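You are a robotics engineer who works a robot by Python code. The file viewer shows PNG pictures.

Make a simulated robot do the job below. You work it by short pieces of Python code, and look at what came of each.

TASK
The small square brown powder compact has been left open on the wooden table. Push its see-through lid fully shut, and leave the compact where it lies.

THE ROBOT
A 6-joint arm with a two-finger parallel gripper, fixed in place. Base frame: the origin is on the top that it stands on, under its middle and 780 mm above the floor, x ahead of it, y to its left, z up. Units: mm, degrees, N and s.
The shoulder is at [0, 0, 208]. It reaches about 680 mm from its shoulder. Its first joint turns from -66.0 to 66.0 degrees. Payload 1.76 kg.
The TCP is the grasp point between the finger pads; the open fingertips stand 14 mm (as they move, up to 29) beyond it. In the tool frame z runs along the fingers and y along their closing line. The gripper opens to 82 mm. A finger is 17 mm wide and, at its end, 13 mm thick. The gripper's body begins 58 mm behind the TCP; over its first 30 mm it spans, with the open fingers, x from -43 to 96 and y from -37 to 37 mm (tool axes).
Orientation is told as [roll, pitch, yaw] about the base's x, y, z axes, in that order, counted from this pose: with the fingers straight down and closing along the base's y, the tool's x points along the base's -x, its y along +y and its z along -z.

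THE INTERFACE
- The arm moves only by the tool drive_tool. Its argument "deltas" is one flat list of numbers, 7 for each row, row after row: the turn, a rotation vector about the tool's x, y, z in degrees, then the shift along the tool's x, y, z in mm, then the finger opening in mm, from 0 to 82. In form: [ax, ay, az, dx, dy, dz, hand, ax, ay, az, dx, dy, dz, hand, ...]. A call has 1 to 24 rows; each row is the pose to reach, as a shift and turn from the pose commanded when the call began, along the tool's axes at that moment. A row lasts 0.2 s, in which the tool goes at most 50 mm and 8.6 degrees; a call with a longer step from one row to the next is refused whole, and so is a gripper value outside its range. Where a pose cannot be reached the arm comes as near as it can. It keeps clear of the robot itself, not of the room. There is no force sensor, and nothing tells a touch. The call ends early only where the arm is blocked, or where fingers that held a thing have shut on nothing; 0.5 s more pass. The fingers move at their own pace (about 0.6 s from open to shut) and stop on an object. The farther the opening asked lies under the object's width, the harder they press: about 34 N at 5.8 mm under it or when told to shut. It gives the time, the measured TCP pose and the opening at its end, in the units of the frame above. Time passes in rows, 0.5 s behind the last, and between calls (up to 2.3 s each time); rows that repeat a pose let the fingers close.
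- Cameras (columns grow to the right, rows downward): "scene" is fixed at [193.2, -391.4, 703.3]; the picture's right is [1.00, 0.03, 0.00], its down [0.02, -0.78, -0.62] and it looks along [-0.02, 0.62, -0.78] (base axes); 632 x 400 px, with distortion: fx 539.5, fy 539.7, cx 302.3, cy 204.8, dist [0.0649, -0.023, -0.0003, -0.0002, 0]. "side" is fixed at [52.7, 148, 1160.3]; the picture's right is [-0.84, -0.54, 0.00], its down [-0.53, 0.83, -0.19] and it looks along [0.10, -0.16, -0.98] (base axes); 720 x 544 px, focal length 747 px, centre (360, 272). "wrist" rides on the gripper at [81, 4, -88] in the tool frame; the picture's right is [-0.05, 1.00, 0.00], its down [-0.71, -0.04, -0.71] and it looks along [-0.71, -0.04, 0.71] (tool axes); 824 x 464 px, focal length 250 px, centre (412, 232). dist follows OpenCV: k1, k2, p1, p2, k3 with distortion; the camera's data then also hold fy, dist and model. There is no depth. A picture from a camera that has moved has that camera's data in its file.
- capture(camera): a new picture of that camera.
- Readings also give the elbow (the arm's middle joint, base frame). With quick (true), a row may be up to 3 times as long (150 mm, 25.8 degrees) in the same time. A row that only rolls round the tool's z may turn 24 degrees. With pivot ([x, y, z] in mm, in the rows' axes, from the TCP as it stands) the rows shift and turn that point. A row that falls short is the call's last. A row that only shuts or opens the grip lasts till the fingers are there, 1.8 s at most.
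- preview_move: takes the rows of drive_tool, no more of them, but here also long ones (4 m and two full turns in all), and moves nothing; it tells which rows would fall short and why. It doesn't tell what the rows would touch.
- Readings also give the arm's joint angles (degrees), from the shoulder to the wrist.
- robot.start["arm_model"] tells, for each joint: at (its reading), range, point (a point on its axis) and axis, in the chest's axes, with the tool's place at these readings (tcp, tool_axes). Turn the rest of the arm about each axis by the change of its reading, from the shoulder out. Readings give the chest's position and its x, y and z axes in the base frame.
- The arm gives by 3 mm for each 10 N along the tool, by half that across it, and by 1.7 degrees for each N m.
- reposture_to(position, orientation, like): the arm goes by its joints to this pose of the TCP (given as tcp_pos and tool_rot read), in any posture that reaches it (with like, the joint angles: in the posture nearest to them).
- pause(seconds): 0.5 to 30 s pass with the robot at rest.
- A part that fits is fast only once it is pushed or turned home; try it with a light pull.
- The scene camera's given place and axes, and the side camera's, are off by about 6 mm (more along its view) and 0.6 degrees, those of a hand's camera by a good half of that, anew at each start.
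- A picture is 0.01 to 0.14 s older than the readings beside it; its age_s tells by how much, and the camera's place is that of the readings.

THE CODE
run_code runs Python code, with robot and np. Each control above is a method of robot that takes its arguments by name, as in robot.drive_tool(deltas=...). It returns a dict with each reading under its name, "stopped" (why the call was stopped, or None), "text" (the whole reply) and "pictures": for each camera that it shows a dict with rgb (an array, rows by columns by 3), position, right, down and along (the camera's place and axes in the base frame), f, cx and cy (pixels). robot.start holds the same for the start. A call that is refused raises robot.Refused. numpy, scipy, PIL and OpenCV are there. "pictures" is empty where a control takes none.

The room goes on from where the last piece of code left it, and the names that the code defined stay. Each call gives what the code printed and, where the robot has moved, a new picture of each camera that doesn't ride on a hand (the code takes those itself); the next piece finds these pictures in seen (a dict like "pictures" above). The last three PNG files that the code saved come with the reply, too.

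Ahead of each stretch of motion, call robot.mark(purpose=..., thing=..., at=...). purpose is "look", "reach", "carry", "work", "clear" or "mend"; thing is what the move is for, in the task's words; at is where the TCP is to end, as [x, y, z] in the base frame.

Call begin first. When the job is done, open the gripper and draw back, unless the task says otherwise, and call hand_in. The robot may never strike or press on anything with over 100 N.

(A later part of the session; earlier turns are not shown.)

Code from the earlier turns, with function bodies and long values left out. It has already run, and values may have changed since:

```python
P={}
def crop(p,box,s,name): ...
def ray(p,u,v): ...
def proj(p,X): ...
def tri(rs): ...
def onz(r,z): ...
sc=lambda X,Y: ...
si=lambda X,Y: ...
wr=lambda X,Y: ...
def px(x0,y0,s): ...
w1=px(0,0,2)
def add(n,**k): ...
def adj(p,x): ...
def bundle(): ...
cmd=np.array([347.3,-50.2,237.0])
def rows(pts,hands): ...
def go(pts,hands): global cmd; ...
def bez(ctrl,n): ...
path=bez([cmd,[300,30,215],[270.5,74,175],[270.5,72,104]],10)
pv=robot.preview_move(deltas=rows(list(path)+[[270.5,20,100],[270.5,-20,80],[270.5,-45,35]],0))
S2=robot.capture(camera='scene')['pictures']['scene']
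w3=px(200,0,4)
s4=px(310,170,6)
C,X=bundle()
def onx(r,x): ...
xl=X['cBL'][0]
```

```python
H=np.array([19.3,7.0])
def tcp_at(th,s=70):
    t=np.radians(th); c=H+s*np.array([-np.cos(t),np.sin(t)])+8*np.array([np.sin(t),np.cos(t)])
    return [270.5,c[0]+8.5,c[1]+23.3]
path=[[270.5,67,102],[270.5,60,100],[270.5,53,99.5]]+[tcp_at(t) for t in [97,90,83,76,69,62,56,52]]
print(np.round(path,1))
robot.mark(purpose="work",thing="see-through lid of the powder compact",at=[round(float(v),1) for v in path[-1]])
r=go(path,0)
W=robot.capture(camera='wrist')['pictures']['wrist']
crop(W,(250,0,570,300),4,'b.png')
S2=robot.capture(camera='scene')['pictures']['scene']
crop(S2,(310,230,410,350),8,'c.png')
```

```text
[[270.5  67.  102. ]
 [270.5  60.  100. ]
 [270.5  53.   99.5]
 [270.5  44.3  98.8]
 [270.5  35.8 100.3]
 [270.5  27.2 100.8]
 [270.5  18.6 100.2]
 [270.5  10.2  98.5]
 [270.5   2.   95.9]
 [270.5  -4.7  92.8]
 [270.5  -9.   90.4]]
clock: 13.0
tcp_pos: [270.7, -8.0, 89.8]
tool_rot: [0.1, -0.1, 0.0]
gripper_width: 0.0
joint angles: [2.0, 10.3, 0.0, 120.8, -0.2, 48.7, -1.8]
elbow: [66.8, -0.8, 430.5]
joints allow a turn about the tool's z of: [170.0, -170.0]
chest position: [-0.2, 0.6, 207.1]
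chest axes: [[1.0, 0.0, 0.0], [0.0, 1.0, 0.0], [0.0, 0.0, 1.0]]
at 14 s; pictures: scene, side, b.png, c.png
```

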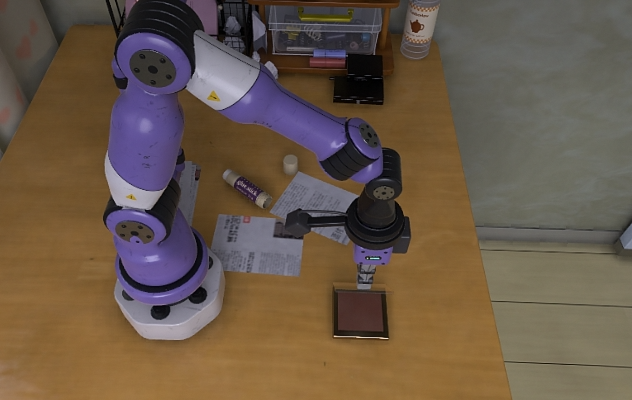

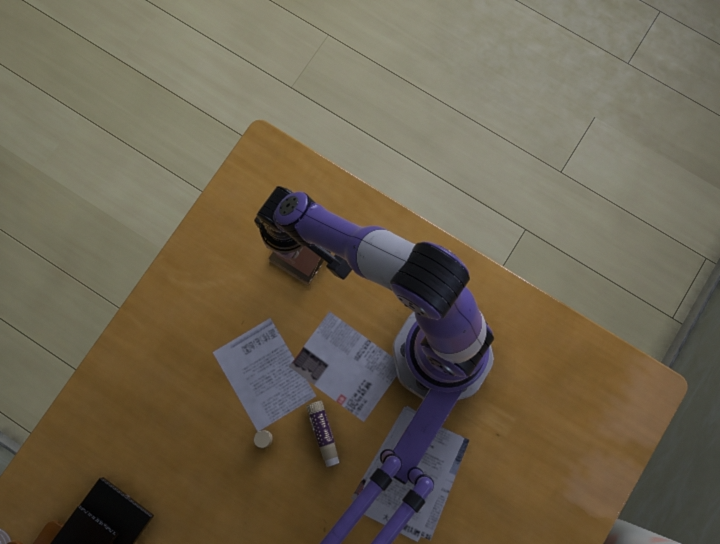

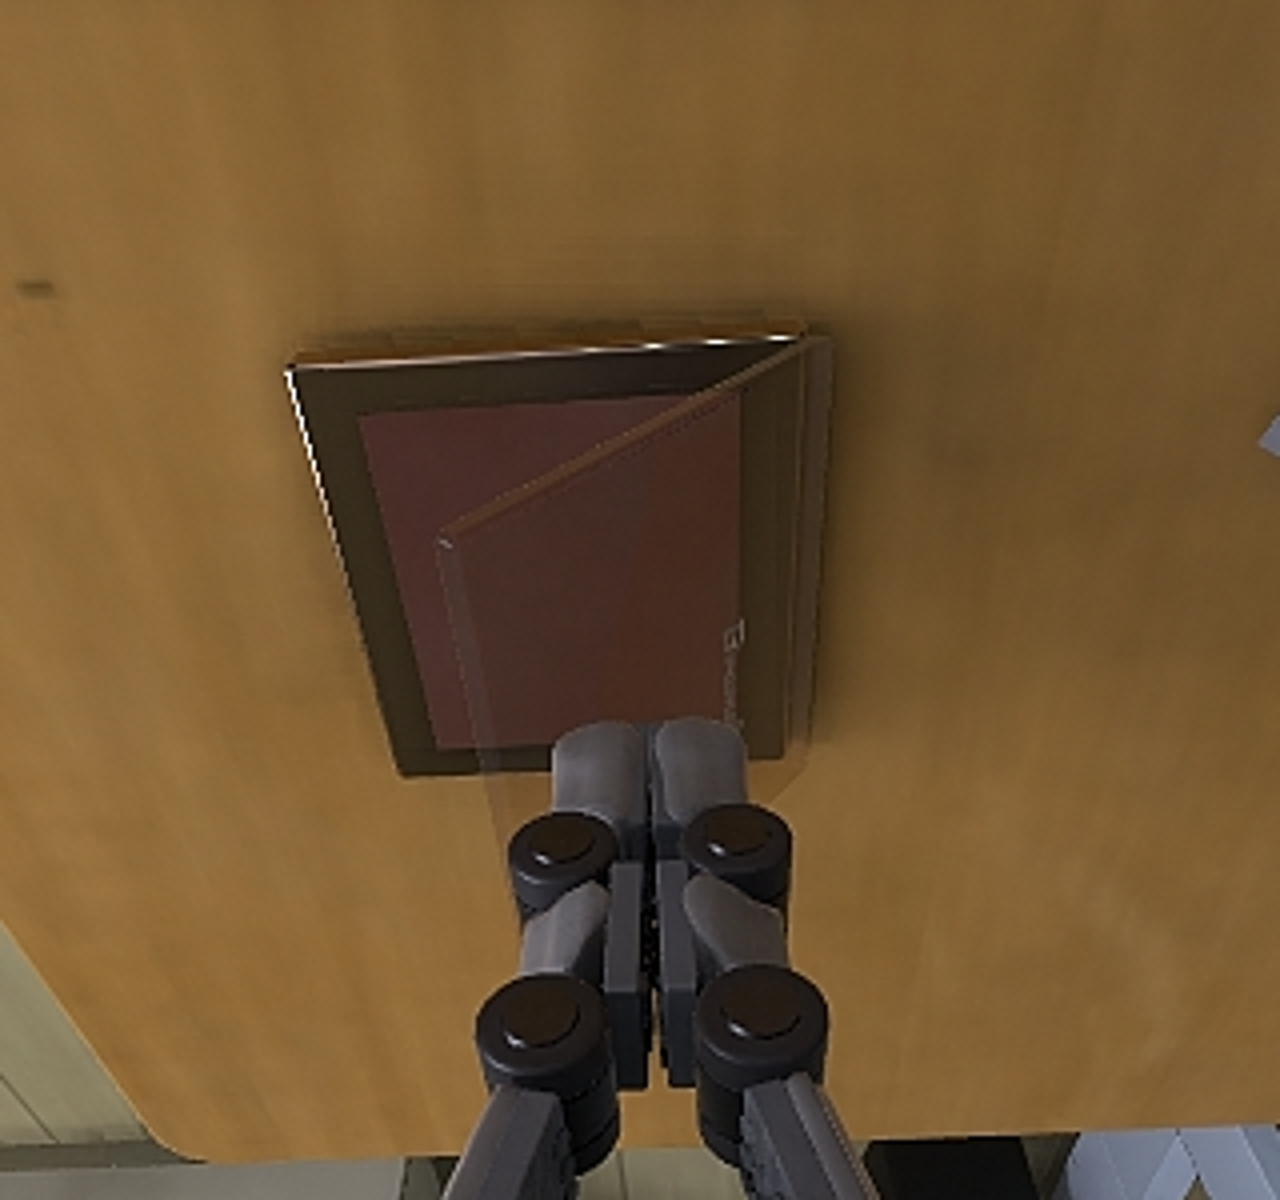

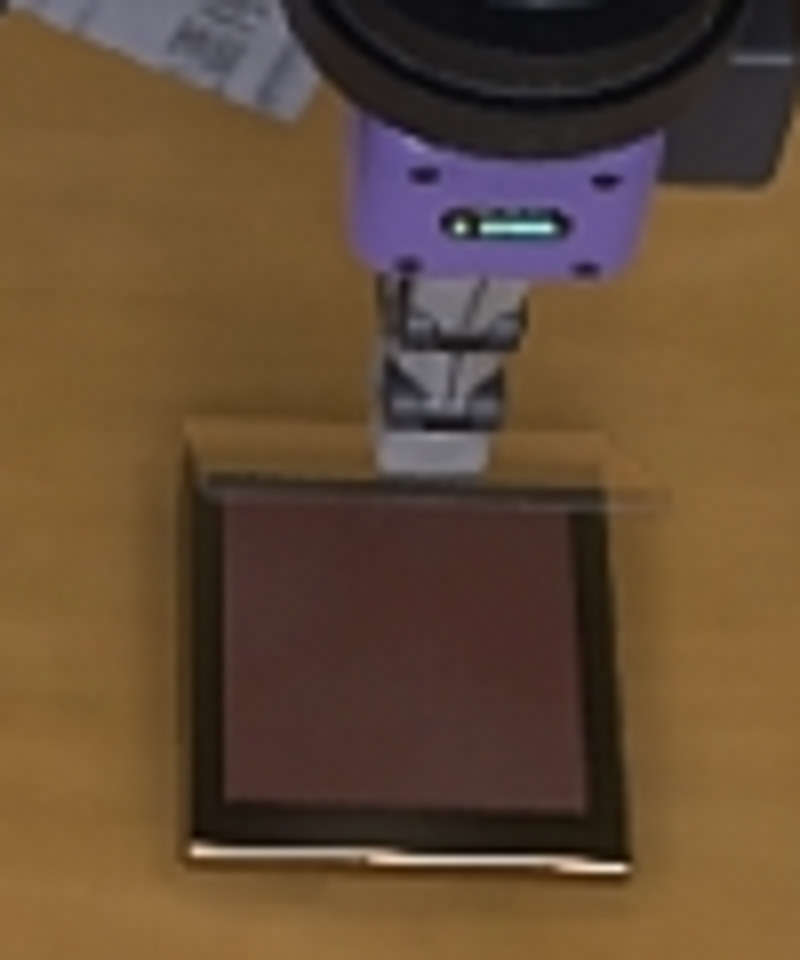

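```python
H=np.array([16.8,7.0])
path=[tcp_at(47,68.5),tcp_at(40,69)]+[tcp_at(t,69.5) for t in [33,26,19,13,8,4,1]]
e=path[-1]
path+=[[270.5,e[1],36.8],[270.5,e[1],35.0]]
print(np.round(path,1))
robot.mark(purpose="work",thing="see-through lid of the powder compact",at=[round(float(v),1) for v in path[-1]])
r=go(path,0)
W3=robot.capture(camera='wrist')['pictures']['wrist']
crop(W3,(300,40,620,300),4,'b.png')
S3=robot.capture(camera='scene')['pictures']['scene']
crop(S3,(310,230,410,350),8,'c.png')
```

```text
[[270.5 -15.6  85.9]
 [270.5 -22.4  80.8]
 [270.5 -28.6  74.9]
 [270.5 -33.7  68. ]
 [270.5 -37.8  60.5]
 [270.5 -40.6  53.7]
 [270.5 -42.4  47.9]
 [270.5 -43.5  43.1]
 [270.5 -44.   39.5]
 [270.5 -44.   36.8]
 [270.5 -44.   35. ]]
clock: 16.6
tcp_pos: [269.6, -44.3, 39.9]
tool_rot: [0.1, -0.1, 0.0]
gripper_width: 0.0
joint angles: [9.4, 19.9, 0.0, 122.3, -0.1, 37.7, -9.3]
elbow: [99.8, -20.4, 417.5]
joints allow a turn about the tool's z of: [180.0, -160.0]
chest position: [-0.2, 0.6, 207.1]
chest axes: [[1.0, 0.0, 0.0001], [0.0, 1.0, 0.0], [-0.0001, 0.0, 1.0]]
at 17 s; pictures: scene, side, b.png, c.png
```

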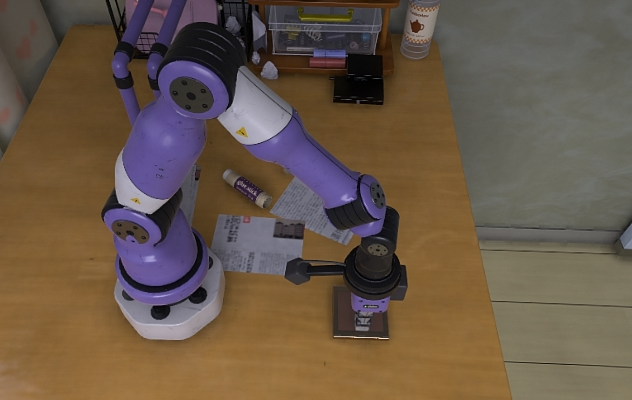

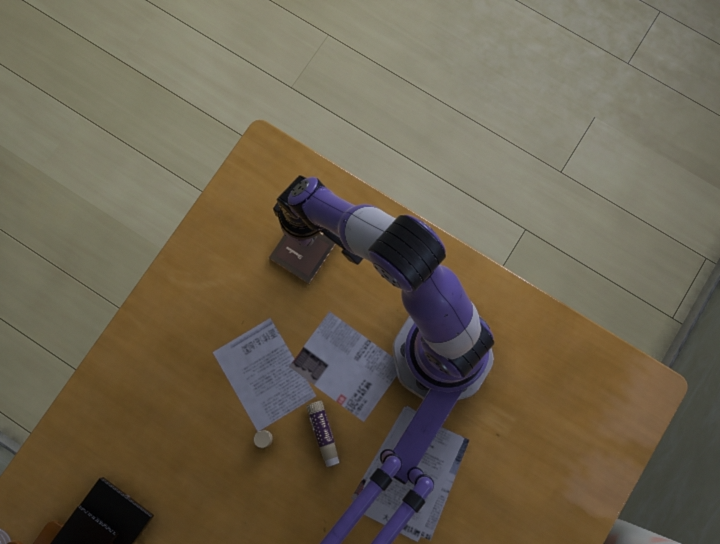

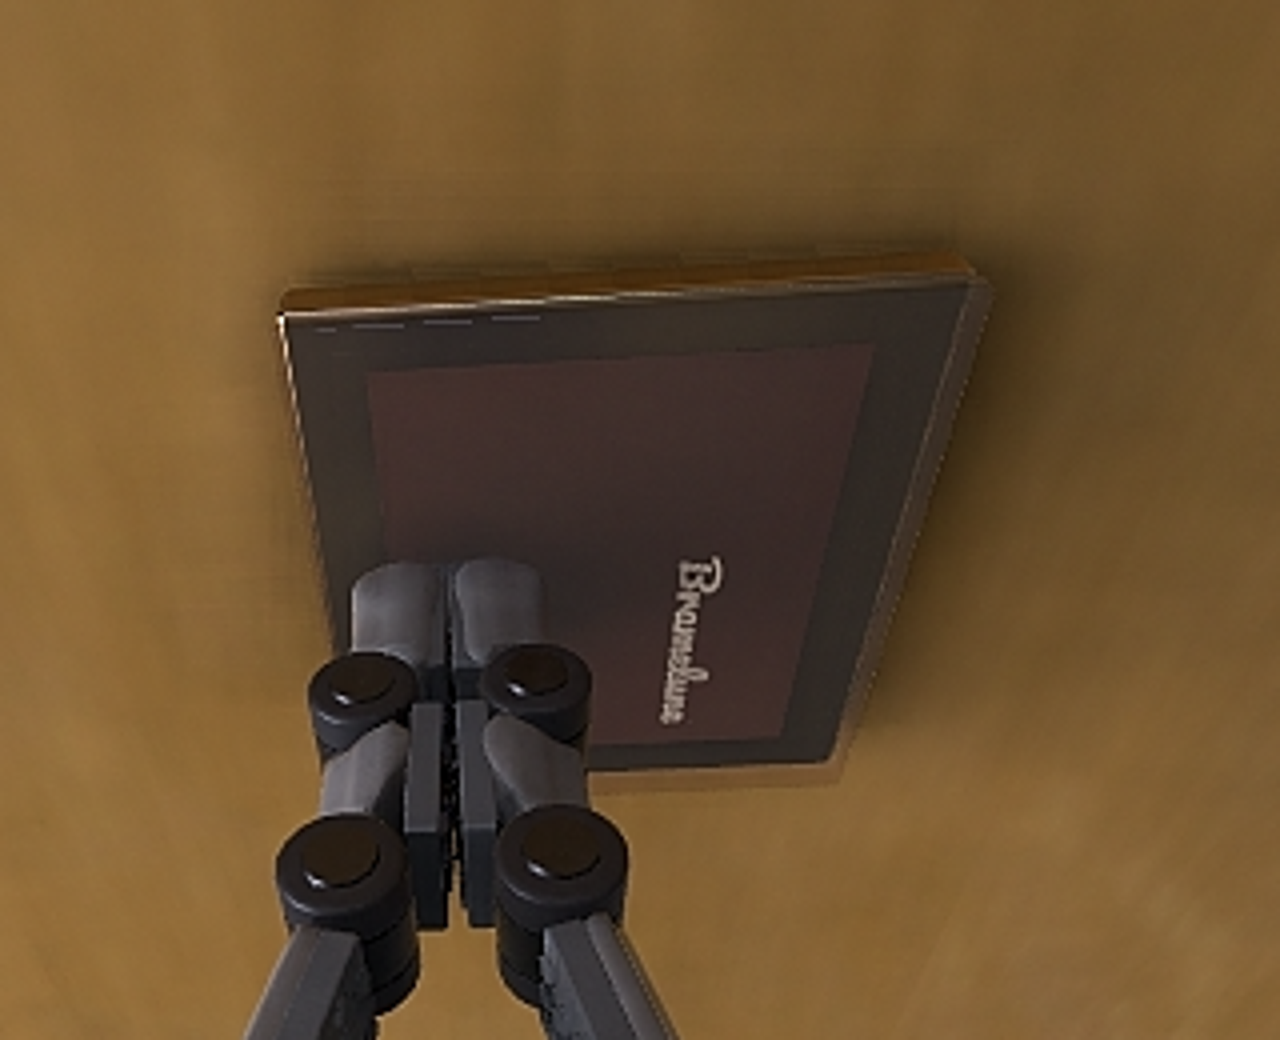

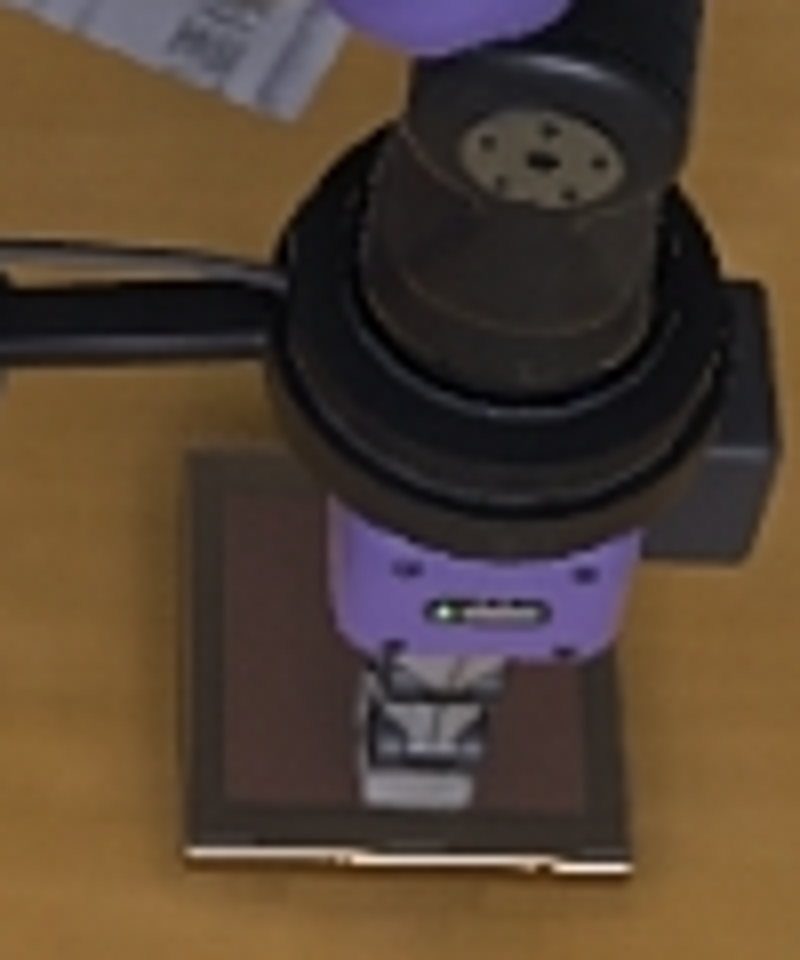

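```python
def enh(p,box,s,name,g=2.0):
    a=np.clip(p['rgb'].astype(float)*g,0,255).astype(np.uint8); crop({'rgb':a},box,s,name)
enh(W3,(360,95,560,145),8,'a.png')
enh(W3,(355,105,405,215),9,'b.png')
```

```text
at 17 s; pictures: a.png, b.png
```

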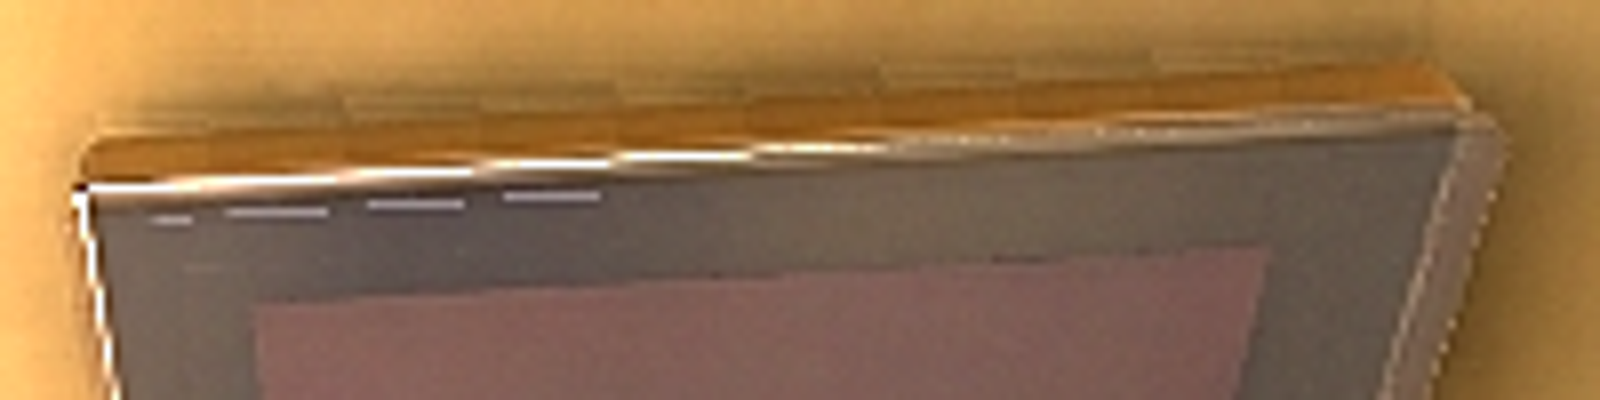

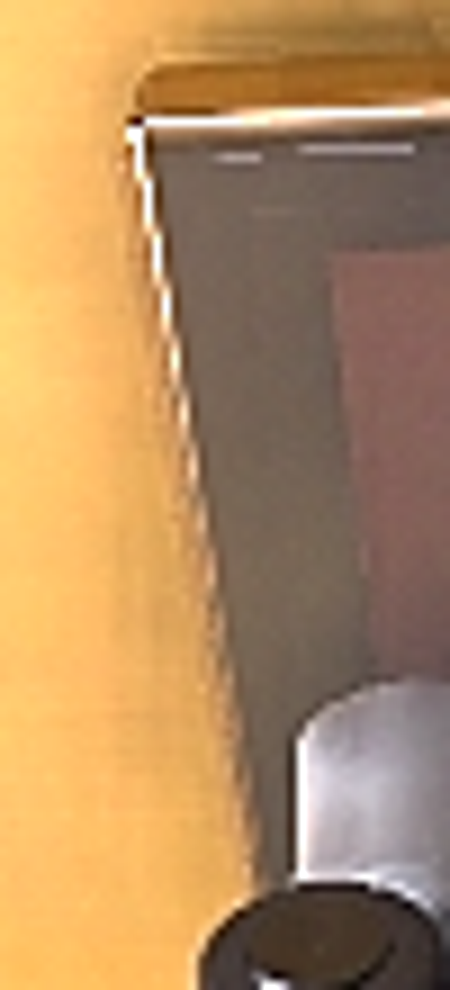

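```python
D3=seen['side'] if 'side' in seen else None
path=bez([cmd,[270.5,-44,80],[265,-35,110],[250,-10,140]],8)
robot.mark(purpose="clear",thing="powder compact",at=[250,-10,140])
r=go(path,[0,0,0,82,82,82,82,82])
W4=robot.capture(camera='wrist')['pictures']['wrist']
enh(W4,(320,70,480,190),8,'a.png',1.8)
S4=robot.capture(camera='scene')['pictures']['scene']
a=np.hstack([p['rgb'][275:350,320:400] for p in (P['scene'],S3,S4)])
enh({'rgb':a},(0,0,240,75),7,'b.png',1.6)
```

```text
clock: 19.7
tcp_pos: [250.7, -9.7, 139.2]
tool_rot: [-0.2, -0.1, 0.0]
gripper_width: 81.5
joint angles: [1.9, -0.6, 0.0, 121.0, 0.5, 59.5, -2.3]
elbow: [23.5, -2.1, 439.5]
joints allow a turn about the tool's z of: [170.0, -170.0]
chest position: [-0.2, 0.6, 207.1]
chest axes: [[1.0, 0.0, 0.0], [0.0, 1.0, 0.0], [0.0, 0.0, 1.0]]
at 21 s; pictures: scene, side, a.png, b.png
```

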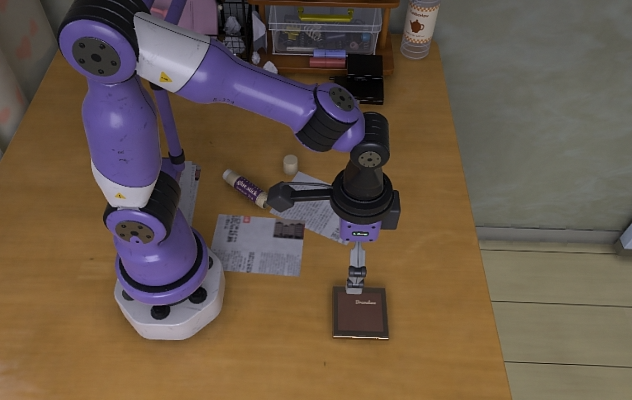

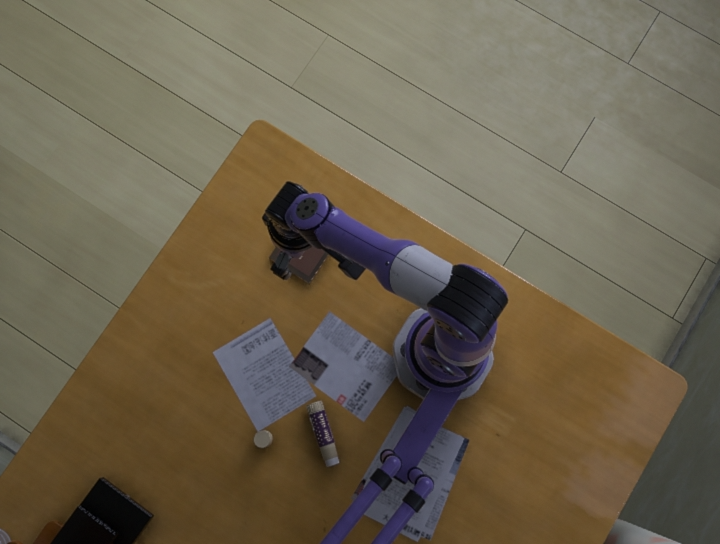

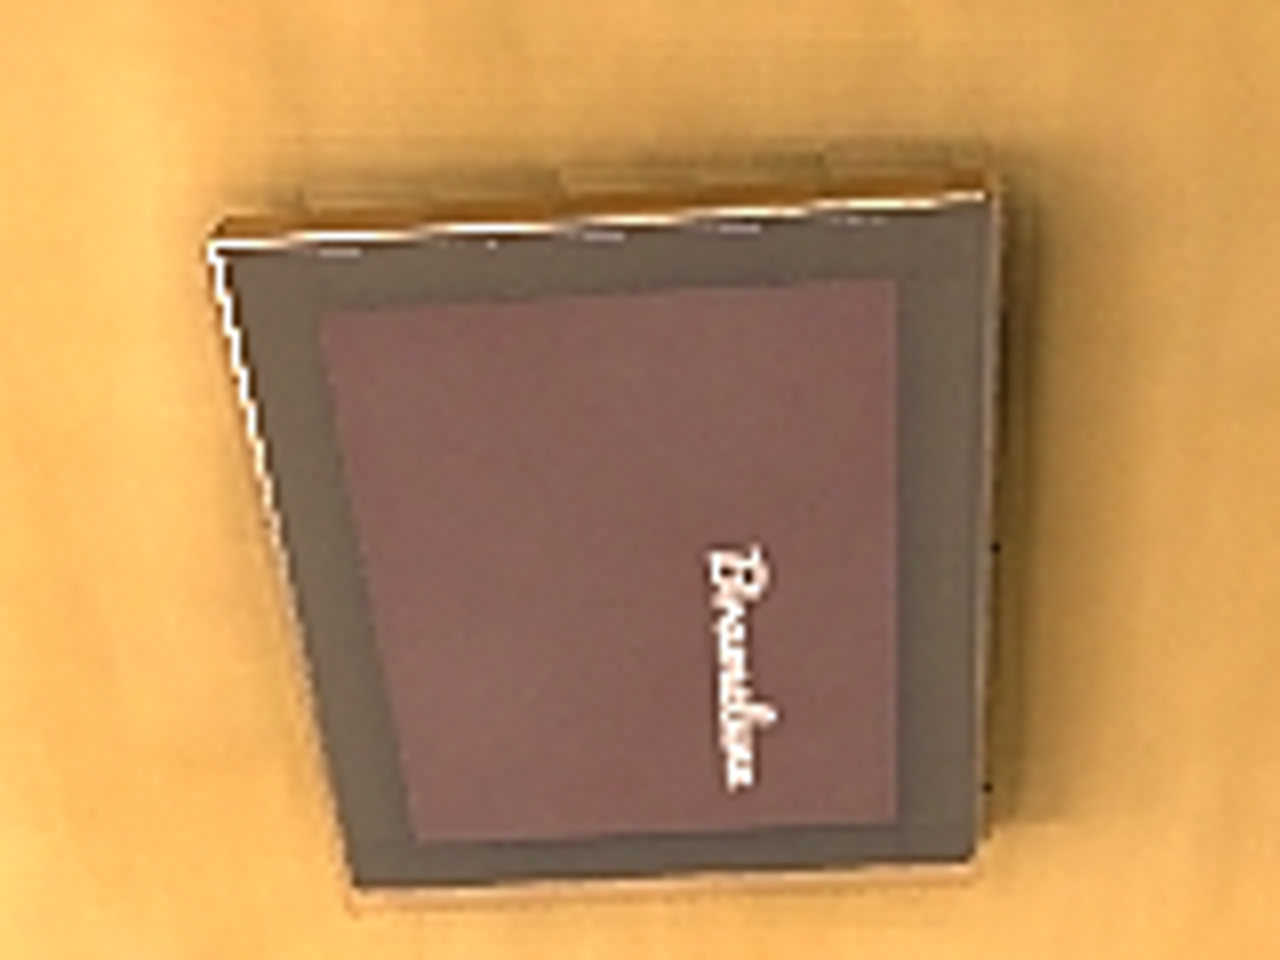

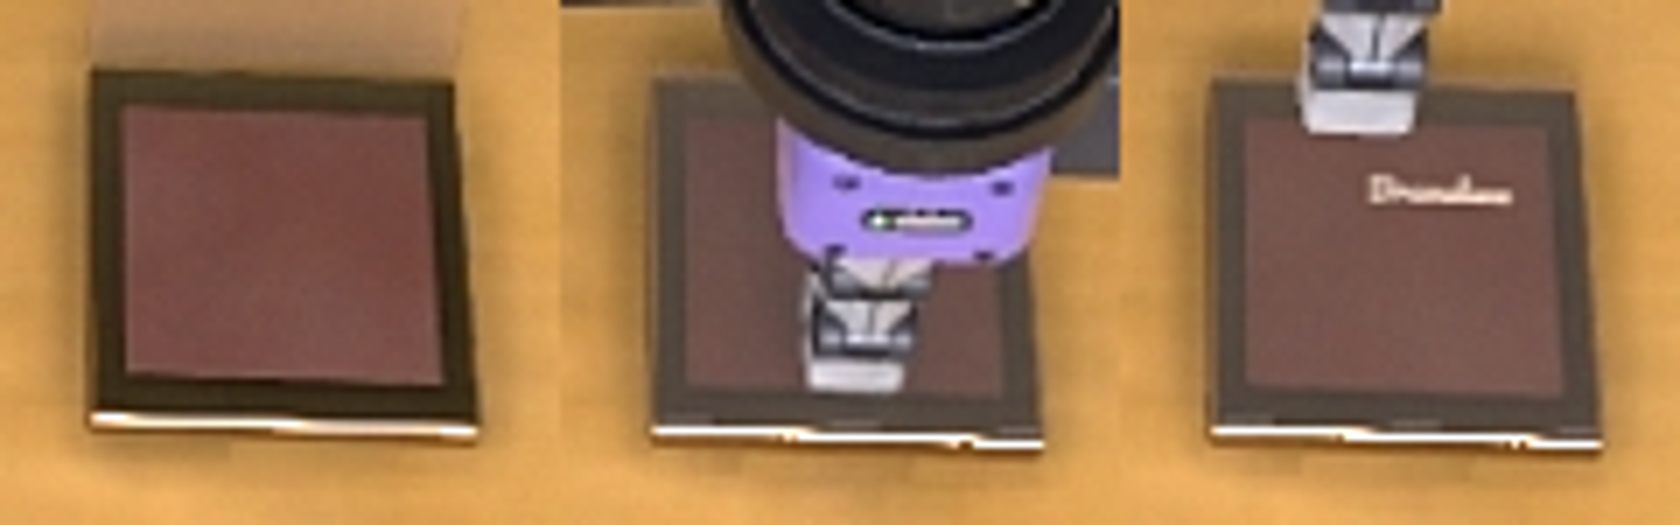

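Request:
hand_in()

```text
Handed in.
```

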